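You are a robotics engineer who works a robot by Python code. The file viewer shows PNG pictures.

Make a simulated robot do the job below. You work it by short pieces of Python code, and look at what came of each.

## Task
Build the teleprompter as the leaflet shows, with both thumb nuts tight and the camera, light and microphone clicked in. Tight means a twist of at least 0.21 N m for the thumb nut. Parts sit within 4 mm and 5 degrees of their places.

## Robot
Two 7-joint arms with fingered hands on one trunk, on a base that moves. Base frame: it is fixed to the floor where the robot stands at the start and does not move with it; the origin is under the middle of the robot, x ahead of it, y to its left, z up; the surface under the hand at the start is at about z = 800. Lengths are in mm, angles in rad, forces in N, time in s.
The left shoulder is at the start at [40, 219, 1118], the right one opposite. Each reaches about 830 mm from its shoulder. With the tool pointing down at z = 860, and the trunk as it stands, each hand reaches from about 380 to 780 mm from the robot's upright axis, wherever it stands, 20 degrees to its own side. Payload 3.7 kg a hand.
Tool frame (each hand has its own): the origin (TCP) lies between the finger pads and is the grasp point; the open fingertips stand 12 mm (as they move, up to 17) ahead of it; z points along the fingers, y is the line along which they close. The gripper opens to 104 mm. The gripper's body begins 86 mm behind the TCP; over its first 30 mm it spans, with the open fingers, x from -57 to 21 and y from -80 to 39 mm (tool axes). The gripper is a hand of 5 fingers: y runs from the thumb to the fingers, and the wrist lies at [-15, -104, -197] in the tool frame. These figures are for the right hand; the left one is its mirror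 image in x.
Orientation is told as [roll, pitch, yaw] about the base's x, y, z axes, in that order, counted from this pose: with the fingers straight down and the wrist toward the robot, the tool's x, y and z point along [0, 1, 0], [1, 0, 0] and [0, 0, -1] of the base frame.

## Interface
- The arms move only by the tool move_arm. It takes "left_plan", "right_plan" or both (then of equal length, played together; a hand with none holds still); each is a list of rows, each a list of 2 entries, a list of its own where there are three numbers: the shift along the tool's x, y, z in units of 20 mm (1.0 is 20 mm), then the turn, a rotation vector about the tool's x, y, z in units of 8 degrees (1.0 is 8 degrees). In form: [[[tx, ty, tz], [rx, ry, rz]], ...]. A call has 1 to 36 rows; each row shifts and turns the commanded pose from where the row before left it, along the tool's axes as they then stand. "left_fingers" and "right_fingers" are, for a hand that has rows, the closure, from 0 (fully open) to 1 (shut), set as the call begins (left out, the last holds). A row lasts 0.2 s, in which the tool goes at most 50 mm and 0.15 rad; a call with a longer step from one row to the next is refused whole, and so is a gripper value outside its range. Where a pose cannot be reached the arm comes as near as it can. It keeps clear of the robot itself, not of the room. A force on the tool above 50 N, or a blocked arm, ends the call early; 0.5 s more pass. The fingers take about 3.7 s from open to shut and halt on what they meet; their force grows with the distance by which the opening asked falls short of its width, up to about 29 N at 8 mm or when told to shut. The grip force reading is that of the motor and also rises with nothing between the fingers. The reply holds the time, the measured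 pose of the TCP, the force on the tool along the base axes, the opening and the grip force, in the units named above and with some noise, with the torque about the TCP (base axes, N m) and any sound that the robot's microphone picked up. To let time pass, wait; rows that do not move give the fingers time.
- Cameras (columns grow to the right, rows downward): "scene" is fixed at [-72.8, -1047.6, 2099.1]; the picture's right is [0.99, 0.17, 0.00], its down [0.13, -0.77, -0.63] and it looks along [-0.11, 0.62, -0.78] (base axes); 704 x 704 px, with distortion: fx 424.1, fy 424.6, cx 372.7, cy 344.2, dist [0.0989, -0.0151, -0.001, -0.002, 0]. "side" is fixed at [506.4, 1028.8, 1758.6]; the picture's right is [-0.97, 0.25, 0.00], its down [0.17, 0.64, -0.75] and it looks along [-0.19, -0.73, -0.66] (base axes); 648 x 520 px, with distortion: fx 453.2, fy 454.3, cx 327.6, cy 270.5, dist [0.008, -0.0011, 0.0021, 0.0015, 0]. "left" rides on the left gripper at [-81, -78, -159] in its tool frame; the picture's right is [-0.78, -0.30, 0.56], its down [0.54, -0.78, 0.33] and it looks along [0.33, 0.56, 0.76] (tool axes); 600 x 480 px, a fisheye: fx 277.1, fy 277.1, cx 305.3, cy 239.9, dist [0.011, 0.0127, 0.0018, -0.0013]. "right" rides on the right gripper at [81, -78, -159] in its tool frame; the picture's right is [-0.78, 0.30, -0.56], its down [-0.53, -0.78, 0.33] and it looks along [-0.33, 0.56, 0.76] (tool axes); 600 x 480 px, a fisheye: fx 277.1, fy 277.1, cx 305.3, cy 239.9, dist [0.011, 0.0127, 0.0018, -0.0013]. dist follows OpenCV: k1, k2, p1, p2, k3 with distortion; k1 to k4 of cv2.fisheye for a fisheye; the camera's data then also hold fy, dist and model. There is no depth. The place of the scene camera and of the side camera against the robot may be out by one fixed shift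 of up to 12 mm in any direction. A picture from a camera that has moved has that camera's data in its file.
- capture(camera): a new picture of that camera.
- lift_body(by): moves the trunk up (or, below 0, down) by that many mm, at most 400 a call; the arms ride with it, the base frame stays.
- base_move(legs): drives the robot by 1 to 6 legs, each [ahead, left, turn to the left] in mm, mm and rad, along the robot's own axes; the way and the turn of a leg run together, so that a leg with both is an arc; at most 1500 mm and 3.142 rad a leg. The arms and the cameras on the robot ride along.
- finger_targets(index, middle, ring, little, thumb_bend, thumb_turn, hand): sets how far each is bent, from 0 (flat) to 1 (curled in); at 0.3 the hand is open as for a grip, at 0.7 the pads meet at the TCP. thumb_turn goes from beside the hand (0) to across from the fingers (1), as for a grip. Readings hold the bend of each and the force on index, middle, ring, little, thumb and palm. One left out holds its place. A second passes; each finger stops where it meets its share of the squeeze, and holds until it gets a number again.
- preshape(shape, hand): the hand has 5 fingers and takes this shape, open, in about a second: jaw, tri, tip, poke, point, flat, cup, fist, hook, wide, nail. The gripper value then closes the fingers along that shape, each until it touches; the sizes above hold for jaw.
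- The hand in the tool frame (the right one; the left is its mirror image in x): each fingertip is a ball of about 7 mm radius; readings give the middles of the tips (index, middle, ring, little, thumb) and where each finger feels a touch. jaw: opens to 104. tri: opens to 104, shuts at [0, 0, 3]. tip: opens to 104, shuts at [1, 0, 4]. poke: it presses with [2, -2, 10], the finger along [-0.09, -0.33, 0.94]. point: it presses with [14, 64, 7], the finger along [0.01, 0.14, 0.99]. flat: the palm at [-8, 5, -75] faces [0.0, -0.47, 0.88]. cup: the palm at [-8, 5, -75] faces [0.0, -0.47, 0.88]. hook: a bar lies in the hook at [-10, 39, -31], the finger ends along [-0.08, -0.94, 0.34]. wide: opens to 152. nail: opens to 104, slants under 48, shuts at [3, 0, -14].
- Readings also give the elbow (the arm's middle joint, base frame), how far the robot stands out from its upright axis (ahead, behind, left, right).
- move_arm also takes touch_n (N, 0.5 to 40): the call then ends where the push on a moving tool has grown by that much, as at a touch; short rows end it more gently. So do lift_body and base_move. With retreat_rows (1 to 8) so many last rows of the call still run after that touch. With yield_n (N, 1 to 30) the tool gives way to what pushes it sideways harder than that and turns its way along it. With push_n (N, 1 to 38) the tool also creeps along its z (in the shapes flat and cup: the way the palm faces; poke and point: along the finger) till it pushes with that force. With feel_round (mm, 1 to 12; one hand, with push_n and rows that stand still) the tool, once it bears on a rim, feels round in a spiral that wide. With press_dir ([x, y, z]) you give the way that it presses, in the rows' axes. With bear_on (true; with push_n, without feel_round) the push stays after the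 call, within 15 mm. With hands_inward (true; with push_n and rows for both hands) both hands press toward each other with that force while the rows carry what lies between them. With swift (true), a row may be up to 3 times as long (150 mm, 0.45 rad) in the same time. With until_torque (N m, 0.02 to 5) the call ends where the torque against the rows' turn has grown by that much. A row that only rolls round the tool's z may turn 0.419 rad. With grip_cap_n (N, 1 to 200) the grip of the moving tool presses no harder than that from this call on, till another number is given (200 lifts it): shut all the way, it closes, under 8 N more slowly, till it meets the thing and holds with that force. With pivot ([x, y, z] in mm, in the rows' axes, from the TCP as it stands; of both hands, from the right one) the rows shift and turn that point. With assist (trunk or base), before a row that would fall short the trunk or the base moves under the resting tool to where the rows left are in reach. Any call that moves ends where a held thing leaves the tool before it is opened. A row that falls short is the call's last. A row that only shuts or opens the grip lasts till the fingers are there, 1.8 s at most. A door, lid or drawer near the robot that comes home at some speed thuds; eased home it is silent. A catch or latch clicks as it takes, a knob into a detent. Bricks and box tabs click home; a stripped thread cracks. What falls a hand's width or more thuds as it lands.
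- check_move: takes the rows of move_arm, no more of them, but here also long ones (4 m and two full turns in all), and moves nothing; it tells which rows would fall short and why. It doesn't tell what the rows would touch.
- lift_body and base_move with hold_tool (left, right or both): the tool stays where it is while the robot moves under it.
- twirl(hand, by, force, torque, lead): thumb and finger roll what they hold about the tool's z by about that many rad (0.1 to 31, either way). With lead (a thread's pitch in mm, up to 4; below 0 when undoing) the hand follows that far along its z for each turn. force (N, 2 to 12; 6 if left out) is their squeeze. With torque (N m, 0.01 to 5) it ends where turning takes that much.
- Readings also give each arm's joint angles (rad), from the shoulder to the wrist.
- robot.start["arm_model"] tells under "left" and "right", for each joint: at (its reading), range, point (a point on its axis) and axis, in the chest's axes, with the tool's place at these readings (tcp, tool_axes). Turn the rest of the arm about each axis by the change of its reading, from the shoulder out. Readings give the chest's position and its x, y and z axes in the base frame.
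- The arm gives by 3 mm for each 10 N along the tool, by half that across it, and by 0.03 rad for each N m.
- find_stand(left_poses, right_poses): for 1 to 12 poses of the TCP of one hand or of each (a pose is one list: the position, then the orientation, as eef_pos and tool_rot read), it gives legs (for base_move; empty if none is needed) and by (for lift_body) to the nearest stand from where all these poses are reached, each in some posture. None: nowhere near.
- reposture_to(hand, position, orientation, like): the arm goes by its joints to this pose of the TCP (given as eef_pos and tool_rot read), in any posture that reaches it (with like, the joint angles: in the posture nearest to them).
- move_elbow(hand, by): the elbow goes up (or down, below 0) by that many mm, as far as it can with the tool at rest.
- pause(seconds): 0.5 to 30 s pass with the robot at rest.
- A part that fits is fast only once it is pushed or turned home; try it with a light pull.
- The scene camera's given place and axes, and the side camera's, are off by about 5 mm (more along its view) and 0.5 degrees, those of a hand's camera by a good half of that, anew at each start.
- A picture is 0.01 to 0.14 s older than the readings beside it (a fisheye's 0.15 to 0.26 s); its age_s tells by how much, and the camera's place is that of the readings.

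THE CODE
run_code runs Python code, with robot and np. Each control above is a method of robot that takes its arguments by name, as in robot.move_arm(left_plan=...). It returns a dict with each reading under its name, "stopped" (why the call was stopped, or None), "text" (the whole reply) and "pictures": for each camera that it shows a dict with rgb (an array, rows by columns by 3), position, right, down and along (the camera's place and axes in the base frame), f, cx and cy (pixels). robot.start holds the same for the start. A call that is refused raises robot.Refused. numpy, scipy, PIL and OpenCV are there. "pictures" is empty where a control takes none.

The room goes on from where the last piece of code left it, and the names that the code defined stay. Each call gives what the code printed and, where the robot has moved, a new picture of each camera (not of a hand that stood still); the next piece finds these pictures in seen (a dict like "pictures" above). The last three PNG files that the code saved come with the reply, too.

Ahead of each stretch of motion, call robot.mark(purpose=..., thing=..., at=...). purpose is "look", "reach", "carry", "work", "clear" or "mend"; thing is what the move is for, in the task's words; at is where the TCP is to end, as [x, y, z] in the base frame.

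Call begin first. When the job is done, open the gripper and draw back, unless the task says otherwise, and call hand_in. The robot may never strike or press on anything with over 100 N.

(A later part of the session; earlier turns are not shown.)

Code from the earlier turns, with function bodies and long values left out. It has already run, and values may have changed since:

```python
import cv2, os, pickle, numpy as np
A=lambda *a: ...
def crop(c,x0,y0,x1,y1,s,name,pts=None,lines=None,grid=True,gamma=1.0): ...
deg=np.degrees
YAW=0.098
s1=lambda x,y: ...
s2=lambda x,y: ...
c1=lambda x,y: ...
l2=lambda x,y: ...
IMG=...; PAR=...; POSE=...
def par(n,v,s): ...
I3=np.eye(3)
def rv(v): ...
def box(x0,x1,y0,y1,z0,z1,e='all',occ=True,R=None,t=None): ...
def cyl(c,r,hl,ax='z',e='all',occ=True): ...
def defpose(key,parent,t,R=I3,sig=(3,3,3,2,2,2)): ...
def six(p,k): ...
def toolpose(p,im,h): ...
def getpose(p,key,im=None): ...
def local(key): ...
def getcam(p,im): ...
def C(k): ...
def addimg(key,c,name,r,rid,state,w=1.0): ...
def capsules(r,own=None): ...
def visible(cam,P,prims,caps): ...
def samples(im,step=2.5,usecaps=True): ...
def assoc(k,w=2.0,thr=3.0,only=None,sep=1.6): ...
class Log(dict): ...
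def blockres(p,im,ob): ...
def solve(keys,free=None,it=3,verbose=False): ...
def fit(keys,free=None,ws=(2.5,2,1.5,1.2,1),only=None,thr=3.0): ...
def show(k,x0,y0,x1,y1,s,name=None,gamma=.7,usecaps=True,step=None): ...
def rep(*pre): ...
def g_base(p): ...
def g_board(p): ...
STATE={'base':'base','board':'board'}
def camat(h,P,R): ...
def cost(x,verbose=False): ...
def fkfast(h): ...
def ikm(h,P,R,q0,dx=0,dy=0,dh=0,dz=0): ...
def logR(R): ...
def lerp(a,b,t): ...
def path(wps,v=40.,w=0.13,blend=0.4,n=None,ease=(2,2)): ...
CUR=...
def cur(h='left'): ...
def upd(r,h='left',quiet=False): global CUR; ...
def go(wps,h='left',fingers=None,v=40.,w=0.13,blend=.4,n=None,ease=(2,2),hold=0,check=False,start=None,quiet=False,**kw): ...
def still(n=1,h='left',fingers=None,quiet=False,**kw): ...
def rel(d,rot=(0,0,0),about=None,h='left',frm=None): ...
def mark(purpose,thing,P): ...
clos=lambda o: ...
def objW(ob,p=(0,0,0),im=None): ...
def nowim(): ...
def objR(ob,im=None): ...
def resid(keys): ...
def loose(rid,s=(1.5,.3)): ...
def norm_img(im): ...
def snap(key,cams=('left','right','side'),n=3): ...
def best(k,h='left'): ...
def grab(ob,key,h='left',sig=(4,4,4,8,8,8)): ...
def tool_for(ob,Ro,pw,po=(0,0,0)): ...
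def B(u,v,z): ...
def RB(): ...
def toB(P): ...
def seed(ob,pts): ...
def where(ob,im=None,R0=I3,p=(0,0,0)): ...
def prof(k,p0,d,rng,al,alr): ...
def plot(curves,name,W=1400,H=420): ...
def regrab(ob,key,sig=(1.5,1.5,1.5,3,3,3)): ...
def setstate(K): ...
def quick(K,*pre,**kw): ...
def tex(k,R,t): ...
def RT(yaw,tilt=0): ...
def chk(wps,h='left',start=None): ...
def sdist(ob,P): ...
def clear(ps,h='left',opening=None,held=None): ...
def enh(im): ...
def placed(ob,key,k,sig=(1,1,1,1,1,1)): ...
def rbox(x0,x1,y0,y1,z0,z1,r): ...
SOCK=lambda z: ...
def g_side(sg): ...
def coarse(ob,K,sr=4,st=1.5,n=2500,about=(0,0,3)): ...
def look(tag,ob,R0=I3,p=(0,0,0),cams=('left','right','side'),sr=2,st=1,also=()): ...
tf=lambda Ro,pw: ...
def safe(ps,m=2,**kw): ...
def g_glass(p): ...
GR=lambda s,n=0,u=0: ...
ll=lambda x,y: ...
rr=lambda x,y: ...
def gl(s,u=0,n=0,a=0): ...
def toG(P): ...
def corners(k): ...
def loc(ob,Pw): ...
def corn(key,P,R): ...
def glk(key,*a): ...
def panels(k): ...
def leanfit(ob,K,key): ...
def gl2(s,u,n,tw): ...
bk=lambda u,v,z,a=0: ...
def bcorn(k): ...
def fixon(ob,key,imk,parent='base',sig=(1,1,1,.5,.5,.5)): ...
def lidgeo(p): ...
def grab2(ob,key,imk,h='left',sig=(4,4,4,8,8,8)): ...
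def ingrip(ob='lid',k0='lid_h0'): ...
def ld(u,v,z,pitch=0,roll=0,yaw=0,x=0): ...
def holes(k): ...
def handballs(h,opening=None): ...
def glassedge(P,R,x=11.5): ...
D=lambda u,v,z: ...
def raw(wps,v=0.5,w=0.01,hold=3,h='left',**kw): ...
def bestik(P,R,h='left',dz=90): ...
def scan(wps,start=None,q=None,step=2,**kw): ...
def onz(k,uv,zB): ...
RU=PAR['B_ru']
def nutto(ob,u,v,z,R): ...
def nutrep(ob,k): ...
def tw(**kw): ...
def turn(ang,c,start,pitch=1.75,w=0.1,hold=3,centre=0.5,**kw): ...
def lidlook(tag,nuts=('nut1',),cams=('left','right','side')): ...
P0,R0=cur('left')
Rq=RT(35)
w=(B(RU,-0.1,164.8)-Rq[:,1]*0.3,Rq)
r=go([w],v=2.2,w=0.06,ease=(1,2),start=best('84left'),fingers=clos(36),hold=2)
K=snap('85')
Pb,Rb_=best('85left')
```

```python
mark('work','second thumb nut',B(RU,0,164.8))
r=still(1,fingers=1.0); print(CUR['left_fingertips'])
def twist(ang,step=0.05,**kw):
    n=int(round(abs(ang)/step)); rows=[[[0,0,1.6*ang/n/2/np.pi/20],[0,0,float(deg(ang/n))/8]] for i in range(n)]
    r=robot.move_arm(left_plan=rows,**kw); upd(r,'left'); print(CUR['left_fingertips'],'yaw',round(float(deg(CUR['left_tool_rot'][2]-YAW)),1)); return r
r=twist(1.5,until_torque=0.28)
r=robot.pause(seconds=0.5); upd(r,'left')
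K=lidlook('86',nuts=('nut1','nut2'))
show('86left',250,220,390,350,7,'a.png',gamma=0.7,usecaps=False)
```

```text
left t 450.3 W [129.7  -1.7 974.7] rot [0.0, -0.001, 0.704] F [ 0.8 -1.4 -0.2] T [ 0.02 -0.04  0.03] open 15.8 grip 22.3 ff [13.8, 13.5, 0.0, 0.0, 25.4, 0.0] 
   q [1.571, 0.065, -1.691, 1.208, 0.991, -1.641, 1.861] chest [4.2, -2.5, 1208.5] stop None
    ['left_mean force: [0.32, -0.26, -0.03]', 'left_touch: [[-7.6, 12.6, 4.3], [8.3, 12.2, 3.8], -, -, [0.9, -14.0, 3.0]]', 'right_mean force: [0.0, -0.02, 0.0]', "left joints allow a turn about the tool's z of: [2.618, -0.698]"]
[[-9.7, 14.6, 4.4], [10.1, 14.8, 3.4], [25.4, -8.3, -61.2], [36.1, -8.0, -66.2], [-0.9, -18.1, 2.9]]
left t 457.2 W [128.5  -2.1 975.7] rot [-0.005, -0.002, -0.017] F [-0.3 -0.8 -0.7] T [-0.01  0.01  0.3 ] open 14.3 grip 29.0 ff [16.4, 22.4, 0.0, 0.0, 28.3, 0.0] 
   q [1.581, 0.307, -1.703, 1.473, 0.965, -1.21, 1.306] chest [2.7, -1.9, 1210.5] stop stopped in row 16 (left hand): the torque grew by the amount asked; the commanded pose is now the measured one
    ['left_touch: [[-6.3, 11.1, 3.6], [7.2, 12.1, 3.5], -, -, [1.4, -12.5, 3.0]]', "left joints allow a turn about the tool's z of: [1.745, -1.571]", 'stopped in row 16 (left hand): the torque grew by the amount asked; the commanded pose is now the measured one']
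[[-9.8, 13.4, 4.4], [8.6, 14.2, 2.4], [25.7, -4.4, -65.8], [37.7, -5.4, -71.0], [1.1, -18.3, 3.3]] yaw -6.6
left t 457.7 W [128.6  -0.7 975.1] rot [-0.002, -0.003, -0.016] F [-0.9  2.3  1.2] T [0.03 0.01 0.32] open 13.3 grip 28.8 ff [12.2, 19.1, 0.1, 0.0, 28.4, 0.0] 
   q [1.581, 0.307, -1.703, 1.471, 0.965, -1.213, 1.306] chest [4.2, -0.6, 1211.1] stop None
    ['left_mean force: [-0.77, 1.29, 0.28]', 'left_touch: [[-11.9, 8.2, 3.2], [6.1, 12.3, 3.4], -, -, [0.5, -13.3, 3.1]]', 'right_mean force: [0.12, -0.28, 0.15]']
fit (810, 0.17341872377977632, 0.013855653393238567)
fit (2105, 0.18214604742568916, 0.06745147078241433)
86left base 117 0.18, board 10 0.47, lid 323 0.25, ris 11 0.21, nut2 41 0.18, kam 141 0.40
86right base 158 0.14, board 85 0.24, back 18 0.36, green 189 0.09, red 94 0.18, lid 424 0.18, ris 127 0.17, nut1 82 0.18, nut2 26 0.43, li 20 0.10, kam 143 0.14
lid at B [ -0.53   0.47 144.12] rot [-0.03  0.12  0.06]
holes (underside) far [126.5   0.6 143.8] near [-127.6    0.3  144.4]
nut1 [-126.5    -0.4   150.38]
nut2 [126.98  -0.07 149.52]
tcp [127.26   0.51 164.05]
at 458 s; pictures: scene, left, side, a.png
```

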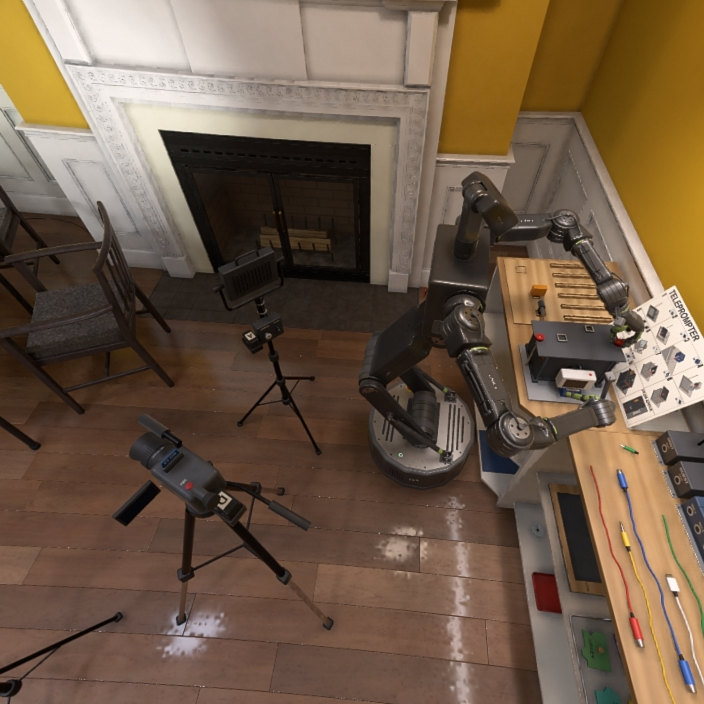

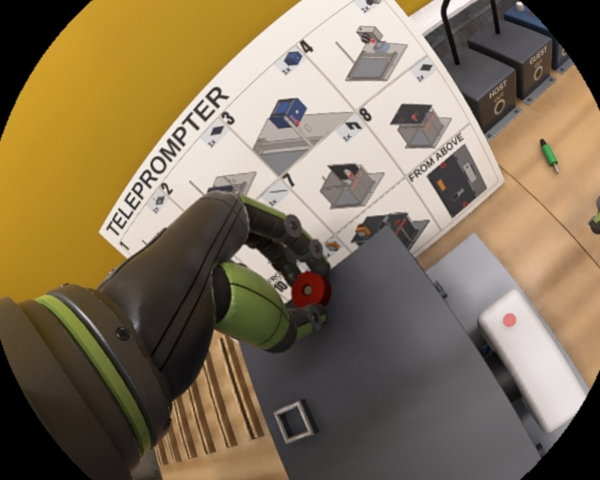

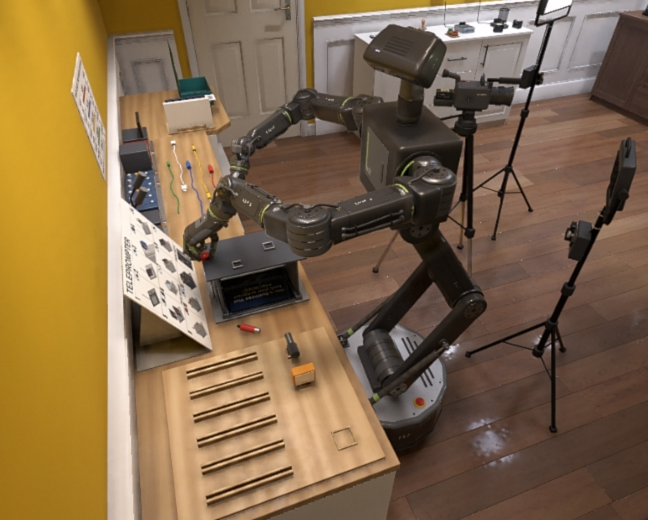

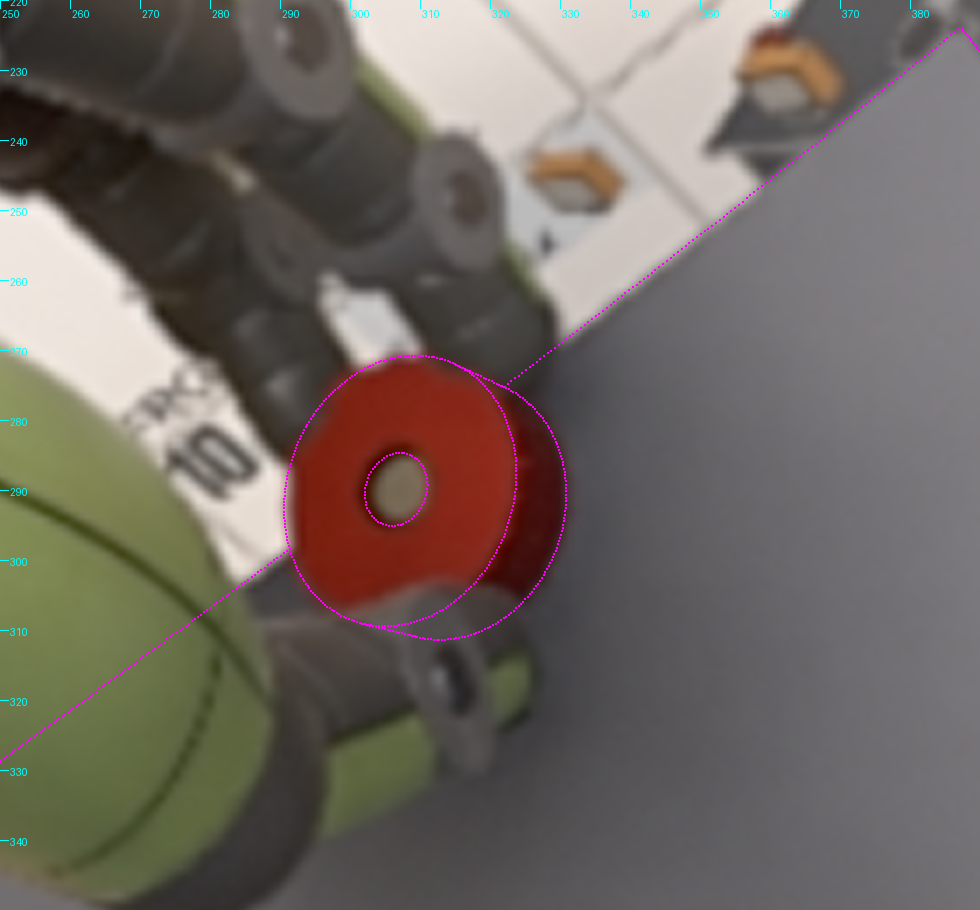

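```python
P0,R0=cur('left'); Rq=RT(-68)
wps=[(P0+D(0,0,38),R0),(B(0,0,205),RT(-40)),(B(-RU,0,203),Rq),(B(-RU,0,183),Rq)]
assert chk(wps+[(B(-RU,0,165),Rq),(B(-RU,0,165),RT(-160))])
mark('clear','second thumb nut',wps[0][0])
r=still(1,fingers=clos(38))
ps=path([cur('left')]+wps,ease=(3,2)); safe(ps[1:],m=1.5)
mark('reach','thumb nut',B(-RU,0,165))
r=go(wps,hold=2,ease=(3,2))
K=lidlook('87',nuts=('nut1','nut2'))
```

```text
every row is in reach
left t 459.2 W [127.6  -3.1 976.6] rot [-0.004, -0.003, -0.026] F [ 0.1 -0.5  0.2] T [-0.   -0.01  0.03] open 38.0 grip 0.0 ff [0.0, 0.0, 0.0, 0.0, 0.1, 0.0] 
   q [1.581, 0.309, -1.703, 1.473, 0.967, -1.204, 1.295] chest [4.1, -3.2, 1210.5] stop None
    ['left_mean force: [-0.3, 1.16, -0.27]', 'right_mean force: [-0.04, 0.3, -0.12]', "left joints allow a turn about the tool's z of: [1.745, -1.571]"]
hand clearance: base 21.4@10, back 42.8@10, green 40.2@0, red 27.8@10, lid 20.6@10, nut1 11.0@10, nut2 21.3@0 of 11
left t 462.1 W [-125.9   -0.8  992.9] rot [-0.001, -0.001, -1.093] F [-0.2  0.2 -0.1] T [ 0.03 -0.02 -0.03] open 38.0 grip 0.0 ff [0.0, 0.0, 0.1, 0.0, 0.0, 0.0] 
   q [1.616, 0.621, -1.674, 2.29, 1.136, -0.967, 0.719] chest [2.9, -2.1, 1204.9] stop None
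    ['left_mean force: [-0.24, 0.06, -0.53]', 'right_mean force: [0.11, -0.17, 0.39]', "left joints allow a turn about the tool's z of: [3.665, -2.094]"]
fit (866, 0.1685815786281437, 0.04125238758250402)
fit (2130, 0.16380542846982965, 0.050702834523065454)
87left base 236 0.30, board 84 0.10, red 44 0.22, lid 174 0.17, nut1 73 0.28, kam 9 0.24
87right base 158 0.11, board 84 0.25, back 18 0.36, green 191 0.08, red 97 0.18, lid 411 0.18, ris 129 0.19, nut1 15 0.25, nut2 66 0.13, li 20 0.15, kam 143 0.13
lid at B [ -0.58   0.89 144.1 ] rot [ 0.06  0.07 -0.02]
holes (underside) far [126.5   0.9 143.9] near [-127.6    0.9  144.3]
nut1 [-126.76   -0.24  149.75]
nut2 [126.95  -0.09 149.84]
tcp [-125.74   -0.09  182.04]
at 462 s; pictures: scene, left, side
```

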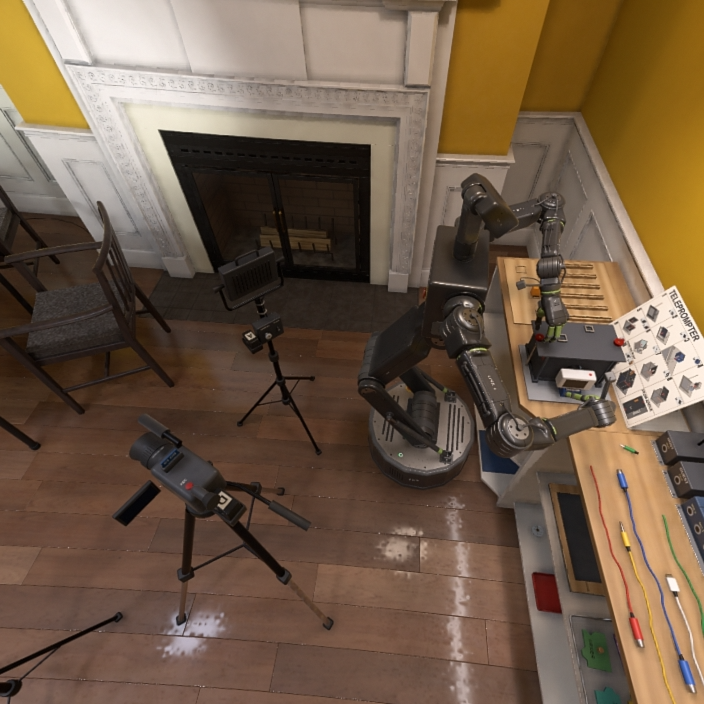

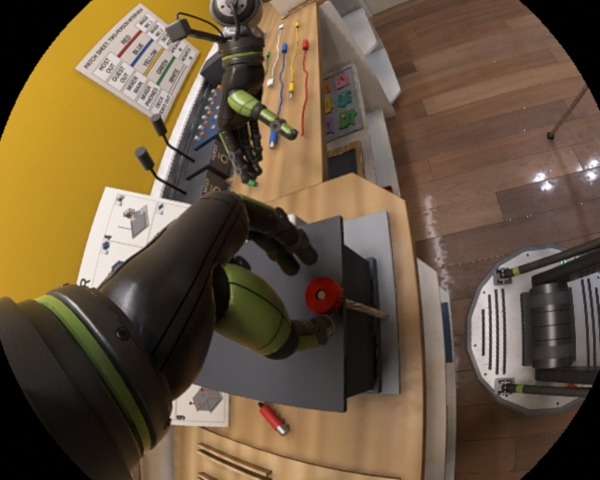

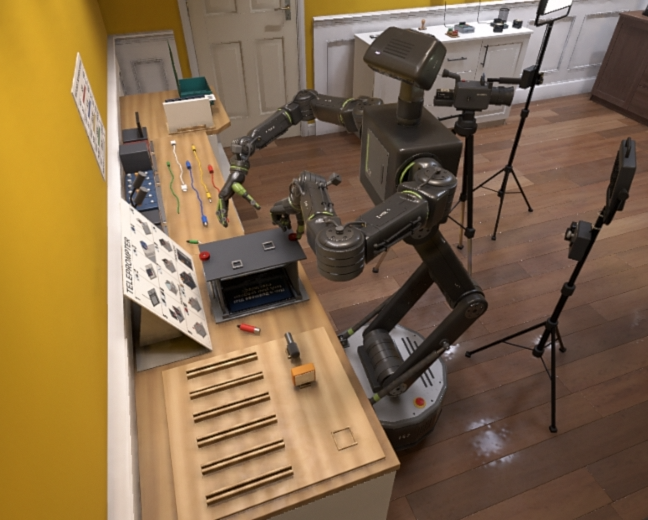

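```python
w=(B(-RU+0.1,-0.1,165.2)-Rq[:,1]*0.2,Rq)
r=go([w],v=7,ease=(1,2),start=best('87left'),hold=1)
K=snap('88'); quick(K,'zz',ws=(2.5,1.5,1)); Pb,Rb_=best('88left'); d=Rb_.T@(objW('nut1',(0,0,10))-Pb); print(toB(Pb),'nut in tool',d)
if np.hypot(d[0],d[1])<1.6 and 3.7<d[2]<7:
    mark('work','thumb nut',B(-RU,0,165))
    r=still(1,fingers=1.0); print(CUR['left_fingertips'])
    r=twist(1.6,until_torque=0.28)
    r=robot.pause(seconds=0.5); upd(r,'left')
    K=lidlook('89',nuts=('nut1','nut2'))
    show('89left',250,220,390,350,7,'a.png',gamma=0.7,usecaps=False)
```

```text
left t 463.4 W [-126.5    0.4  976.2] rot [-0.001, -0.001, -1.091] F [ 0.1 -0.   0. ] T [0.02 0.01 0.02] open 38.0 grip 0.0 ff [0.0, 0.1, 0.0, 0.1, 0.0, 0.0] 
   q [1.573, 0.621, -1.696, 2.292, 1.07, -0.958, 0.735] chest [2.7, -2.1, 1204.9] stop None
    ["left joints allow a turn about the tool's z of: [3.665, -2.094]"]
fit (1942, 0.17588528788562716, 0.03056424186053145)
88left base 257 0.29, board 84 0.20, red 51 0.24, lid 148 0.15, nut1 80 0.36, kam 7 0.18
88right base 159 0.11, board 84 0.28, back 18 0.37, green 191 0.09, red 96 0.19, lid 410 0.19, ris 128 0.18, nut2 66 0.13, li 20 0.15, kam 143 0.13
88side base 111 0.34, board 243 0.13, green 8 0.12, red 12 0.09, glass 8 0.80, lid 117 0.12, nut1 21 0.19, nut2 32 0.23, li 32 0.14, mic 20 0.26

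n88l.x 0.95(0.09), n88l.y 0.37(0.07), n88l.z 0.82(0.14), n88l.rx 0.05(0.03), n88l.ry 0.05(0.03), n88l.rz -0.05(0.03)
n88r.x 0.56(0.07), n88r.y 0.71(0.08), n88r.z -0.89(0.11), n88r.rx 0.06(0.02), n88r.ry -0.06(0.02), n88r.rz 0.03(0.02)
[-127.186    1.158  165.585] nut in tool [-0.189  1.463  5.838]
left t 464.9 W [-126.8    0.3  976.2] rot [0.0, -0.001, -1.092] F [-0.7 -1.1  0.3] T [-0.08  0.02 -0.03] open 17.8 grip 20.2 ff [11.2, 8.9, 0.0, 0.0, 18.9, 0.0] 
   q [1.573, 0.623, -1.696, 2.293, 1.07, -0.956, 0.733] chest [2.7, -2.4, 1204.9] stop None
    ['left_mean force: [-0.16, -0.74, 0.47]', 'left_touch: [[-5.9, 12.9, 5.2], [7.1, 12.1, 2.6], -, -, [-1.2, -12.0, 3.1]]', 'right_mean force: [0.16, -0.02, 0.12]', "left joints allow a turn about the tool's z of: [3.665, -2.094]"]
[[-8.3, 16.4, 5.4], [10.0, 16.7, 3.2], [25.4, -6.5, -61.4], [35.4, -7.9, -67.0], [0.0, -16.7, 3.3]]
left t 472.1 W [-125.3   -1.1  976.3] rot [0.008, -0.005, -2.684] F [ 2.6 -2.4 -0.2] T [ 0.04 -0.01  0.15] open 15.8 grip 29.2 ff [14.8, 17.7, 0.1, 0.0, 28.1, 0.1] 
   q [1.484, 0.354, -1.559, 1.679, 2.124, -1.428, -1.412] chest [5.0, -3.3, 1204.3] stop None
    ['left_touch: [[-8.0, 12.2, 3.7], [6.3, 12.1, 5.0], -, -, [-1.6, -13.7, 2.8]]', "left joints allow a turn about the tool's z of: [2.094, -3.665]"]
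[[-9.3, 14.9, 4.0], [9.6, 14.6, 2.3], [24.4, -4.6, -66.1], [36.4, -5.2, -71.4], [-2.0, -17.3, 3.8]] yaw -159.4
left t 472.6 W [-125.3   -1.1  976.3] rot [0.01, -0.006, -2.683] F [ 3.5 -3.1  0.7] T [ 0.02 -0.04  0.17] open 15.8 grip 29.0 ff [14.8, 18.1, 0.1, 0.0, 28.0, 0.1] 
   q [1.484, 0.353, -1.559, 1.677, 2.126, -1.429, -1.414] chest [4.9, -3.0, 1204.3] stop None
    ['left_mean force: [3.7, -2.47, 0.2]', 'left_touch: [[-8.1, 12.1, 3.6], [5.7, 11.2, 5.7], -, -, [-2.3, -13.7, 3.4]]', 'right_mean force: [0.11, -0.35, 0.18]']
fit (840, 0.16185212703058055, 0.04337229348460073)
fit (2100, 0.1647335447688249, 0.06571594519037521)
89left base 261 0.21, board 44 0.08, red 84 0.29, lid 166 0.23, nut1 35 0.16
89right base 158 0.15, board 85 0.18, back 18 0.26, green 194 0.09, red 94 0.17, lid 424 0.17, ris 130 0.18, nut1 40 0.30, nut2 68 0.15, li 20 0.17, kam 143 0.12
lid at B [ -0.29   0.63 144.07] rot [0.1  0.17 0.02]
holes (underside) far [126.8   0.7 143.7] near [-127.3    0.6  144.4]
nut1 [-126.56   -0.16  150.25]
nut2 [127.    -0.14 149.53]
tcp [-126.17   -0.39  165.05]
at 473 s; pictures: scene, left, side, a.png
```

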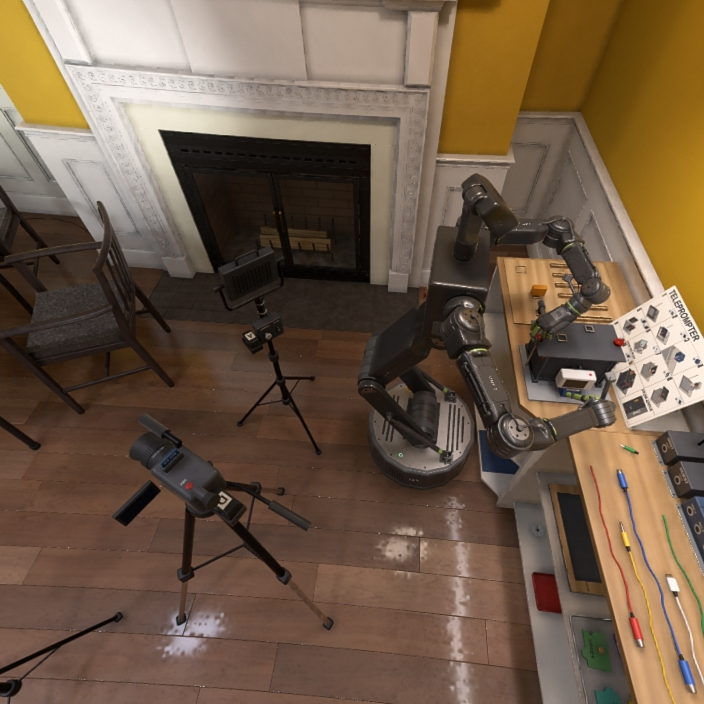

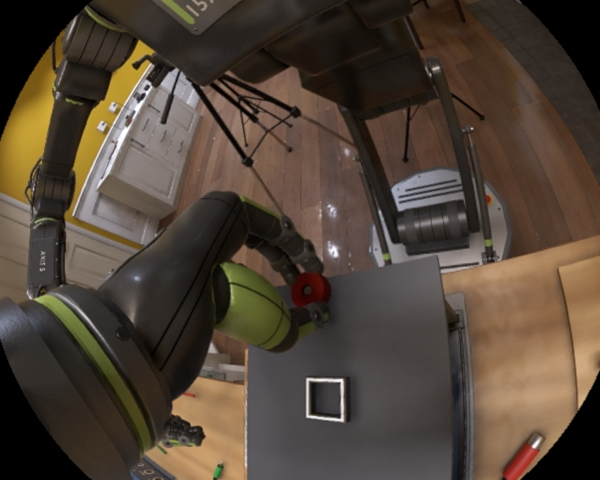

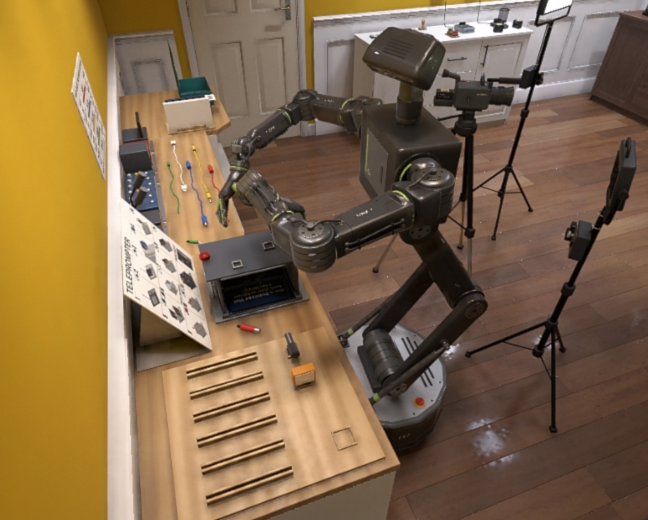

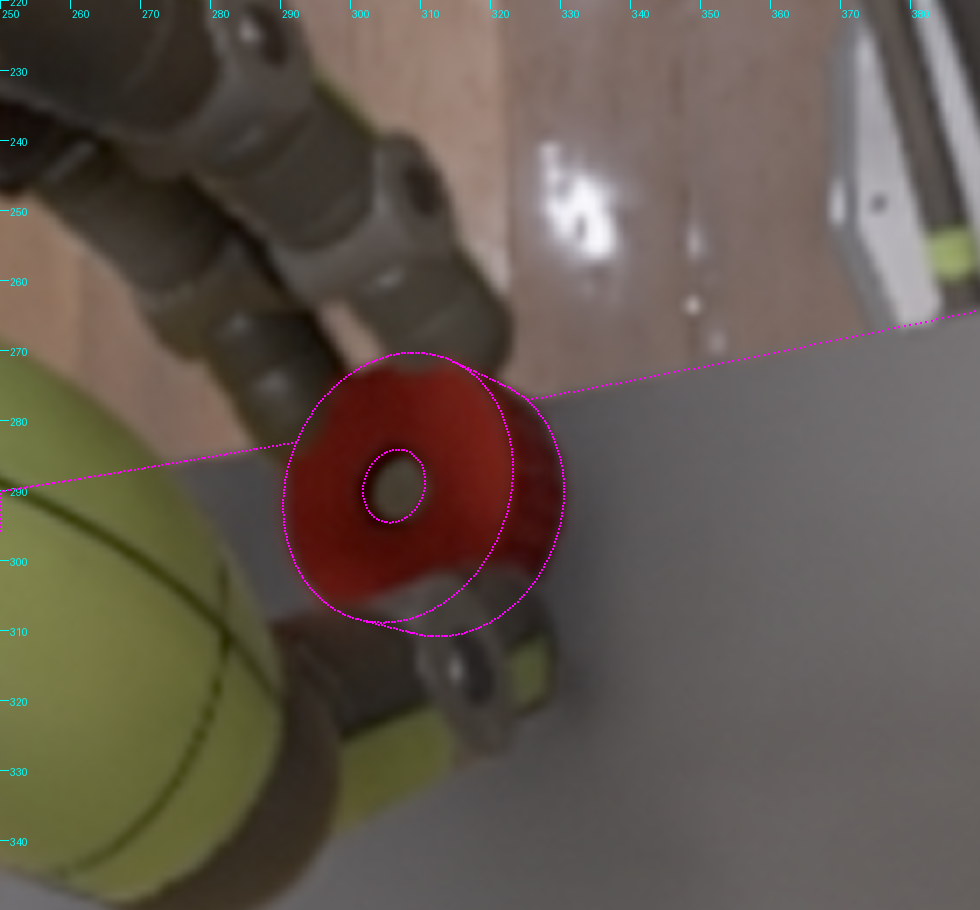

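```python
r=twist(0.9,until_torque=0.14)
r=robot.pause(seconds=0.5); upd(r,'left')
K=lidlook('90',nuts=('nut1','nut2'))
```

```text
left t 476.1 W [-125.4   -0.9  976.3] rot [0.001, -0.001, 3.054] F [ 3.3 -0.8 -0.8] T [0.01 0.02 0.39] open 15.2 grip 29.4 ff [13.0, 18.9, 0.0, 0.0, 29.9, 0.1] 
   q [1.497, 0.175, -1.573, 1.531, 2.119, -1.733, -1.827] chest [3.6, -1.8, 1203.5] stop stopped in row 12 (left hand): the torque grew by the amount asked; the commanded pose is now the measured one
    ['left_touch: [[-6.8, 10.8, 3.6], [6.5, 11.0, 3.1], -, -, [1.2, -12.2, 2.3]]', "left joints allow a turn about the tool's z of: [1.571, -4.189]", 'stopped in row 12 (left hand): the torque grew by the amount asked; the commanded pose is now the measured one']
[[-8.9, 15.9, 4.8], [9.6, 14.6, 2.3], [24.4, -4.6, -66.1], [36.4, -5.2, -71.4], [1.2, -16.3, 1.7]] yaw 169.4
left t 476.6 W [-125.4   -0.9  976.2] rot [0.001, -0.003, 3.054] F [ 2.8 -0.1 -0.5] T [0.02 0.03 0.38] open 15.2 grip 29.0 ff [13.1, 18.5, 0.1, 0.0, 29.7, 0.0] 
   q [1.497, 0.175, -1.573, 1.531, 2.119, -1.733, -1.827] chest [3.6, -1.9, 1203.5] stop None
    ['left_mean force: [2.78, -0.11, -0.17]', 'left_touch: [[-7.2, 10.7, 4.1], [6.6, 11.8, 2.5], -, -, [2.3, -13.2, 0.6]]', 'right_mean force: [0.11, 0.2, 0.11]']
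fit (676, 0.15886064588189538, 0.01189295797383528)
fit (2062, 0.17340593487298095, 0.04323532999958109)
90left board 87 0.12, lid 370 0.37, nut1 49 0.20, mic 33 0.15, kam 18 0.03
90right base 161 0.14, board 85 0.18, back 19 0.34, green 190 0.09, red 95 0.17, lid 422 0.18, ris 130 0.19, nut1 31 0.31, nut2 68 0.22, li 20 0.34, kam 143 0.15
lid at B [ -0.48   0.63 144.06] rot [0.14 0.12 0.  ]
holes (underside) far [126.6   0.6 143.8] near [-127.5    0.6  144.3]
nut1 [-126.67   -0.03  150.15]
nut2 [127.03  -0.18 149.39]
tcp [-126.57   -0.06  164.93]
at 477 s; pictures: scene, left, side
```

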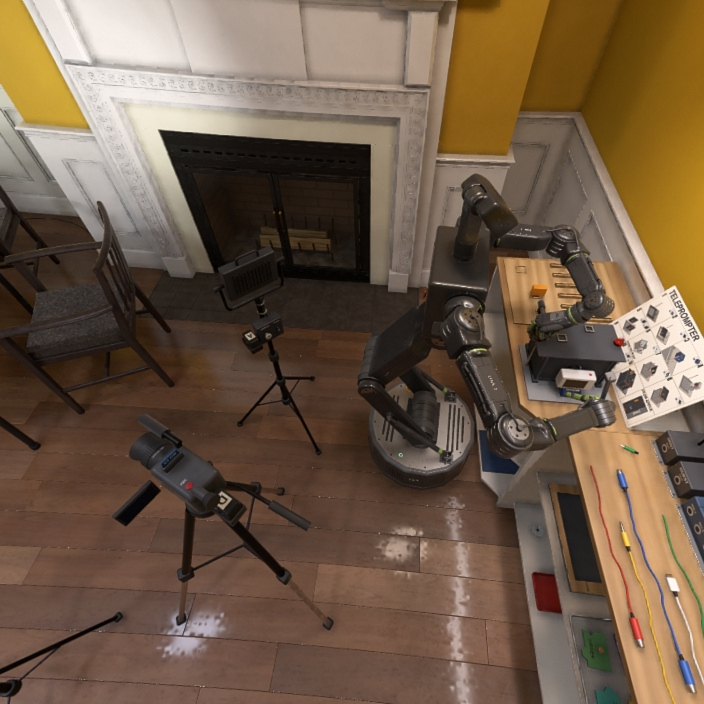

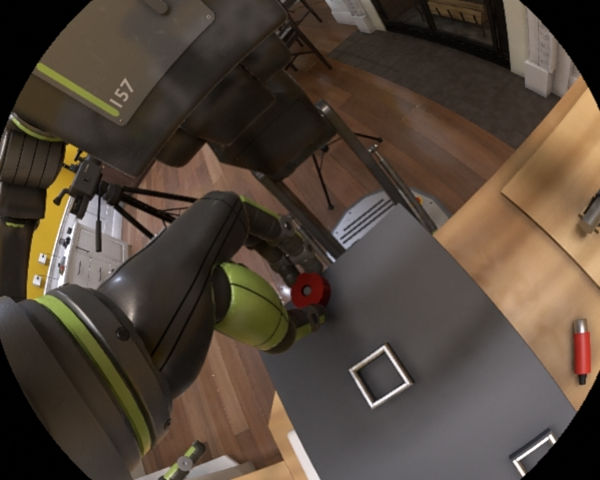

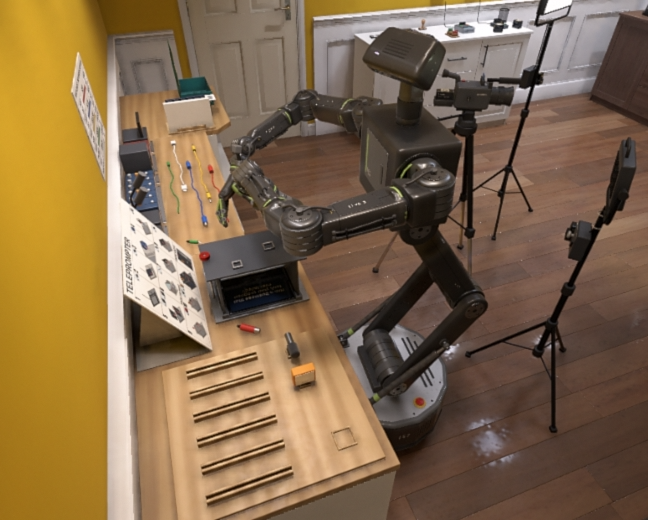

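```python
import inspect
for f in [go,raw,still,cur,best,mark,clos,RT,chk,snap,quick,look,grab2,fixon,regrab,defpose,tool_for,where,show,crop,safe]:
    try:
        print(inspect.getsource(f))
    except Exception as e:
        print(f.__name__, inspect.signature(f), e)
print(cur('left'))
```

```text
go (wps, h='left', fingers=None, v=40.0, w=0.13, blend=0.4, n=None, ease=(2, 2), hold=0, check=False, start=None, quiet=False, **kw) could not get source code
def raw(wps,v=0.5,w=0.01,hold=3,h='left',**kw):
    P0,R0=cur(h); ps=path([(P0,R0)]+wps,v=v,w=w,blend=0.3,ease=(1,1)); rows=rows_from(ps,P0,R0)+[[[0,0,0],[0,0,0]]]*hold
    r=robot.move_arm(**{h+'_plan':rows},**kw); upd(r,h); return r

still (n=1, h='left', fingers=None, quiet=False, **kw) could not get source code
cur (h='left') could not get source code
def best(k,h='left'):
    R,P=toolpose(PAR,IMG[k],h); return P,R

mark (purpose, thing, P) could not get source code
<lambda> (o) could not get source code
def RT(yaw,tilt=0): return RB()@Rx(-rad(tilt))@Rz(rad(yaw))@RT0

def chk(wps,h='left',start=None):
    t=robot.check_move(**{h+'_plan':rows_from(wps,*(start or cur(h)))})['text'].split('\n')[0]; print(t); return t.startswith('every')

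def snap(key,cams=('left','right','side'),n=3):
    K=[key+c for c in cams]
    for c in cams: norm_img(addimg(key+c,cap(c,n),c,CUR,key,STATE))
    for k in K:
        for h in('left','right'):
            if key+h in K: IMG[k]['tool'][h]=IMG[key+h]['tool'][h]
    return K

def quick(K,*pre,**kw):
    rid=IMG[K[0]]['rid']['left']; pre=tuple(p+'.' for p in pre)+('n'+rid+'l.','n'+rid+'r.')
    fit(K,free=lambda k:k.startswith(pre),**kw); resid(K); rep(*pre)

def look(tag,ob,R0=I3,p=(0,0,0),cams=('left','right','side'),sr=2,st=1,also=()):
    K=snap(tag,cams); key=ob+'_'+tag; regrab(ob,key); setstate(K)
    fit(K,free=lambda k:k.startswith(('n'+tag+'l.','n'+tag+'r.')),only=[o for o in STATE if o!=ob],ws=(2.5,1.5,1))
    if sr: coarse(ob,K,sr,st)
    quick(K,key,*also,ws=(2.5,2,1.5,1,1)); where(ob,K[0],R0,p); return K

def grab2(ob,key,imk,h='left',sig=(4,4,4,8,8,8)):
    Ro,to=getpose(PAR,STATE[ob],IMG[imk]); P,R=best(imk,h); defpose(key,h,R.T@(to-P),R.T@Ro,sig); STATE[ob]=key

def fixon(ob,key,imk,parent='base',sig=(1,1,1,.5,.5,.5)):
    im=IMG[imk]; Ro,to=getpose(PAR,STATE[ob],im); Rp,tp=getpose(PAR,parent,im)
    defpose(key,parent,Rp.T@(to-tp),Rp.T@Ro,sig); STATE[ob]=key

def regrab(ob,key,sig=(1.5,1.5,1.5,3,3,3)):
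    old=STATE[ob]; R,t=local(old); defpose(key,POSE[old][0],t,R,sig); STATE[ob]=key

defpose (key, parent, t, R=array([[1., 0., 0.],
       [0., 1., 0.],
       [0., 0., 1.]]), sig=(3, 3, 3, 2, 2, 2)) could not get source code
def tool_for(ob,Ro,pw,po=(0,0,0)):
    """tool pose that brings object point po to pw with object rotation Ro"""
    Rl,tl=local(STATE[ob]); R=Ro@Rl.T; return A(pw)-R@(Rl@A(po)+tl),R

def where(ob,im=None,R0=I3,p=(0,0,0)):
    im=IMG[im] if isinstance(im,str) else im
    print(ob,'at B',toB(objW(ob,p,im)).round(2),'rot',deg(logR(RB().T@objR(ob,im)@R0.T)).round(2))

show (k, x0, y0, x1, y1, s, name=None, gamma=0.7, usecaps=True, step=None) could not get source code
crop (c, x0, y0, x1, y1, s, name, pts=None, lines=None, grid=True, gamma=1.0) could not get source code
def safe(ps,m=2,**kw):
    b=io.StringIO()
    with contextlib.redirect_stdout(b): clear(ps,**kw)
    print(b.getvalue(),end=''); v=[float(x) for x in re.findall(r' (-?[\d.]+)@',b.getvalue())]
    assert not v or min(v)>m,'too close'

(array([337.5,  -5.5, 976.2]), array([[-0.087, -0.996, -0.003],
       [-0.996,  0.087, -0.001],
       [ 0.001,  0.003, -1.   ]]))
at 477 s; pictures: none, as the robot has not moved
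```

```python
K=snap('91',cams=('left','right','side','scene'),n=6)
print(STATE)
print({k:v for k,v in POSE.items() if k in (STATE['mic'],STATE['li'])})
print({k:round(v,2) for k,v in PAR.items() if k.startswith(('li','mic'))})
from PIL import Image
for c in ('left','side','scene'):
    Image.fromarray(np.clip(C('91'+c)['rgb'],0,255).astype(np.uint8)).resize((C('91'+c)['rgb'].shape[1]*2,C('91'+c)['rgb'].shape[0]*2),Image.LANCZOS).save('v_'+c+'.png')
print(list(IMG.keys()))
```

```text
w': np.float64(55.49), 'li_d': np.float64(23.66), 'li_z0': np.float64(14.16), 'li_z1': np.float64(57.73), 'li_f': np.float64(9.0), 'li_fh': np.float64(5.0), 'li0.x': np.float64(-1.09), 'li0.y': np.float64(-1.6), 'li0.z': 0.0, 'li0.rx': 0.0, 'li0.ry': 0.0, 'li0.rz': np.float64(0.24), 'mic_z': np.float64(31.94), 'mic_r1': np.float64(8.95), 'mic_r2': np.float64(12.79), 'mic_y0': np.float64(-38.61), 'mic_y1': np.float64(-0.68), 'mic_y2': 38.0, 'mic0.x': np.float64(0.19), 'mic0.y': np.float64(-0.01), 'mic0.z': 0.0, 'mic0.rx': 0.0, 'mic0.ry': 0.0, 'mic0.rz': np.float64(0.23), 'li_r': np.float64(2.48), 'lid_hx': np.float64(127.02), 'lid_hz': np.float64(72.49), 'lid_hr': np.float64(4.26), 'lid_lx': np.float64(50.15), 'lid_lz': np.float64(130.82), 'lid_lo': np.float64(13.22), 'lid_li': np.float64(9.41), 'lid_mx': np.float64(-50.05), 'lid_mz': np.float64(80.87), 'lid_mo': np.float64(15.31), 'lid_mi': np.float64(11.88), 'lid_sh': np.float64(9.56), 'lid_h0.x': np.float64(0.0), 'lid_h0.y': np.float64(0.0), 'lid_h0.z': np.float64(0.0), 'lid_h0.rx': np.float64(0.0), 'lid_h0.ry': np.float64(0.0), 'lid_h0.rz': np.float64(0.0), 'lid_50.x': np.float64(0.17), 'lid_50.y': np.float64(-0.78), 'lid_50.z': np.float64(-0.73), 'lid_50.rx': np.float64(-0.08), 'lid_50.ry': np.float64(-0.05), 'lid_50.rz': np.float64(0.02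), 'lid_51.x': np.float64(-0.07), 'lid_51.y': np.float64(-0.07), 'lid_51.z': np.float64(-0.42), 'lid_51.rx': np.float64(-0.28), 'lid_51.ry': np.float64(-0.19), 'lid_51.rz': np.float64(0.11), 'lid_53.x': np.float64(0.05), 'lid_53.y': np.float64(-0.33), 'lid_53.z': np.float64(-0.43), 'lid_53.rx': np.float64(-0.04), 'lid_53.ry': np.float64(-0.07), 'lid_53.rz': np.float64(0.16), 'lid_54.x': np.float64(-0.05), 'lid_54.y': np.float64(-0.35), 'lid_54.z': np.float64(0.56), 'lid_54.rx': np.float64(0.04), 'lid_54.ry': np.float64(0.12), 'lid_54.rz': np.float64(-0.07), 'lid_55.x': np.float64(-0.11), 'lid_55.y': np.float64(-0.63), 'lid_55.z': np.float64(0.45), 'lid_55.rx': np.float64(0.13), 'lid_55.ry': np.float64(-0.09), 'lid_55.rz': np.float64(0.07), 'lid_56.x': np.float64(0.16), 'lid_56.y': np.float64(-0.33), 'lid_56.z': np.float64(-0.11), 'lid_56.rx': np.float64(-0.07), 'lid_56.ry': np.float64(0.08), 'lid_56.rz': np.float64(0.03), 'lid_57.x': np.float64(0.2), 'lid_57.y': np.float64(-0.3), 'lid_57.z': np.float64(-0.22), 'lid_57.rx': np.float64(-0.14), 'lid_57.ry': np.float64(0.02), 'lid_57.rz': np.float64(-0.05), 'lid9.x': np.float64(0.49), 'lid9.y': np.float64(0.55), 'lid9.z': np.float64(2.26), 'lid9.rx': np.float64(-0.71), 'lid9.ry': np.float64(0.03), 'lid9.rz': np.float64(0.07), 'lid10.x': 0.0, 'lid10.y': 0.0, 'lid10.z': 0.0, 'lid10.rx': 0.0, 'lid10.ry': 0.0, 'lid10.rz': 0.0, 'lid_g60.x': 0.0, 'lid_g60.y': 0.0, 'lid_g60.z': 0.0, 'lid_g60.rx': 0.0, 'lid_g60.ry': 0.0, 'lid_g60.rz': 0.0, 'lid_60.x': np.float64(0.69), 'lid_60.y': np.float64(-0.78), 'lid_60.z': np.float64(0.79), 'lid_60.rx': np.float64(0.25), 'lid_60.ry': np.float64(0.1), 'lid_60.rz': np.float64(0.06), 'lid_61.x': np.float64(-0.1), 'lid_61.y': np.float64(-0.16), 'lid_61.z': np.float64(-0.96), 'lid_61.rx': np.float64(-0.19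), 'lid_61.ry': np.float64(0.04), 'lid_61.rz': np.float64(0.08), 'lid11.x': np.float64(0.62), 'lid11.y': np.float64(-0.08), 'lid11.z': np.float64(-0.03), 'lid11.rx': np.float64(0.13), 'lid11.ry': np.float64(0.08), 'lid11.rz': np.float64(0.04), 'lid12.x': np.float64(-1.57), 'lid12.y': np.float64(-2.32), 'lid12.z': np.float64(1.5), 'lid12.rx': np.float64(-0.02), 'lid12.ry': np.float64(-0.97), 'lid12.rz': np.float64(-1.04), 'lid_72.x': np.float64(-0.64), 'lid_72.y': np.float64(-0.09), 'lid_72.z': np.float64(0.2), 'lid_72.rx': np.float64(0.09), 'lid_72.ry': np.float64(-0.25), 'lid_72.rz': np.float64(-0.06), 'lid_73.x': np.float64(-0.65), 'lid_73.y': np.float64(0.18), 'lid_73.z': np.float64(0.13), 'lid_73.rx': np.float64(0.12), 'lid_73.ry': np.float64(-0.21), 'lid_73.rz': np.float64(0.02), 'lid_74.x': np.float64(-0.68), 'lid_74.y': np.float64(0.56), 'lid_74.z': np.float64(0.02), 'lid_74.rx': np.float64(0.08), 'lid_74.ry': np.float64(-0.07), 'lid_74.rz': np.float64(-0.03), 'lid_75.x': np.float64(-0.37), 'lid_75.y': np.float64(0.28), 'lid_75.z': np.float64(0.05), 'lid_75.rx': np.float64(0.05), 'lid_75.ry': np.float64(0.18), 'lid_75.rz': np.float64(0.19), 'lid_83.x': np.float64(-0.32), 'lid_83.y': np.float64(0.33), 'lid_83.z': np.float64(0.03), 'lid_83.rx': np.float64(0.05), 'lid_83.ry': np.float64(0.22), 'lid_83.rz': np.float64(0.17), 'lid_86.x': np.float64(-0.45), 'lid_86.y': np.float64(0.47), 'lid_86.z': np.float64(-0.01), 'lid_86.rx': np.float64(-0.03), 'lid_86.ry': np.float64(0.12), 'lid_86.rz': np.float64(0.06), 'lid_87.x': np.float64(-0.61), 'lid_87.y': np.float64(0.89), 'lid_87.z': np.float64(-0.63), 'lid_87.rx': np.float64(0.06), 'lid_87.ry': np.float64(-0.18), 'lid_87.rz': np.float64(-0.02), 'lid_89.x': np.float64(-0.25), 'lid_89.y': np.float64(0.63), 'lid_89.z': np.float64(-0.22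), 'lid_89.rx': np.float64(0.1), 'lid_89.ry': np.float64(0.17), 'lid_89.rz': np.float64(0.02), 'lid_90.x': np.float64(-0.47), 'lid_90.y': np.float64(0.62), 'lid_90.z': np.float64(-0.28), 'lid_90.rx': np.float64(0.14), 'lid_90.ry': np.float64(0.12), 'lid_90.rz': np.float64(0.0)}
['0left', '0right', '0side', '0scene', '1left', '1right', '1side', '2right', '2scene', '3left', '4left', '4aleft', '4bleft', '4cleft', '4dright', '4dside', '5left', '5right', '5side', '6left', '6right', '6side', '7left', '7right', '7side', '8left', '8right', '8side', '9left', '9right', '9side', '10left', '10side', '11left', '12left', '12right', '12side', '13left', '13right', '13side', '14left', '14right', '14side', '15left', '15side', '16left', '16right', '16side', '17left', '17right', '18left', '18right', '19left', '19right', '20left', '20right', '20side', '21left', '21right', '21side', '22left', '22right', '22side', '23left', '23right', '23side', '24left', '24right', '24side', '25left', '25right', '25side', '26left', '26right', '26side', '27left', '27right', '27side', '28left', '28right', '29left', '29right', '29side', '30left', '30right', '30side', '31left', '31right', '31side', '32left', '32right', '33left', '33right', '33side', '34left', '34right', '34side', '35left', '35right', '35side', '36left', '36right', '36side', '36scene', '37left', '37right', '37side', '38left', '38right', '39left', '39right', '39side', '40left', '40right', '40side', '41left', '41right', '41side', '42left', '42right', '42side', '43left', '43right', '43side', '44left', '44right', '44side', '45left', '45right', '45side', '46left', '46right', '46side', '47left', '47right', '47side', '48left', '48right', '48side', '49left', '49right', '49side', '50left', '50right', '50side', '51left', '51right', '51side', '52left', '52right',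 '52side', '52scene', '53left', '53right', '53side', '54left', '54right', '54side', '55left', '55right', '55side', '56left', '56right', '56side', '57left', '57right', '57side', '58left', '58right', '58side', '59left', '59right', '59side', '60left', '60right', '60side', '61left', '61right', '61side', '62left', '62right', '62side', '63left', '63right', '63side', '63scene', '64left', '64right', '64side', '65left', '65right', '65side', '66left', '66right', '66side', '67left', '67right', '67side', '68left', '68right', '68side', '69left', '69right', '69side', '70left', '70right', '70side', '70scene', '71left', '71right', '71side', '72left', '72right', '72side', '73left', '73right', '73side', '74left', '74right', '74side', '75left', '75right', '75side', '76left', '76right', '76side', '77left', '77right', '77side', '78left', '78right', '78side', '79left', '79right', '79side', '80left', '80right', '80side', '81left', '81right', '81side', '82left', '82right', '82side', '83left', '83right', '83side', '84left', '84right', '84side', '85left', '85right', '85side', '86left', '86right', '86side', '87left', '87right', '87side', '88left', '88right', '88side', '89left', '89right', '89side', '90left', '90right', '90side', '91left', '91right', '91side', '91scene']
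at 477 s; pictures: v_left.png, v_side.png, v_scene.png
```

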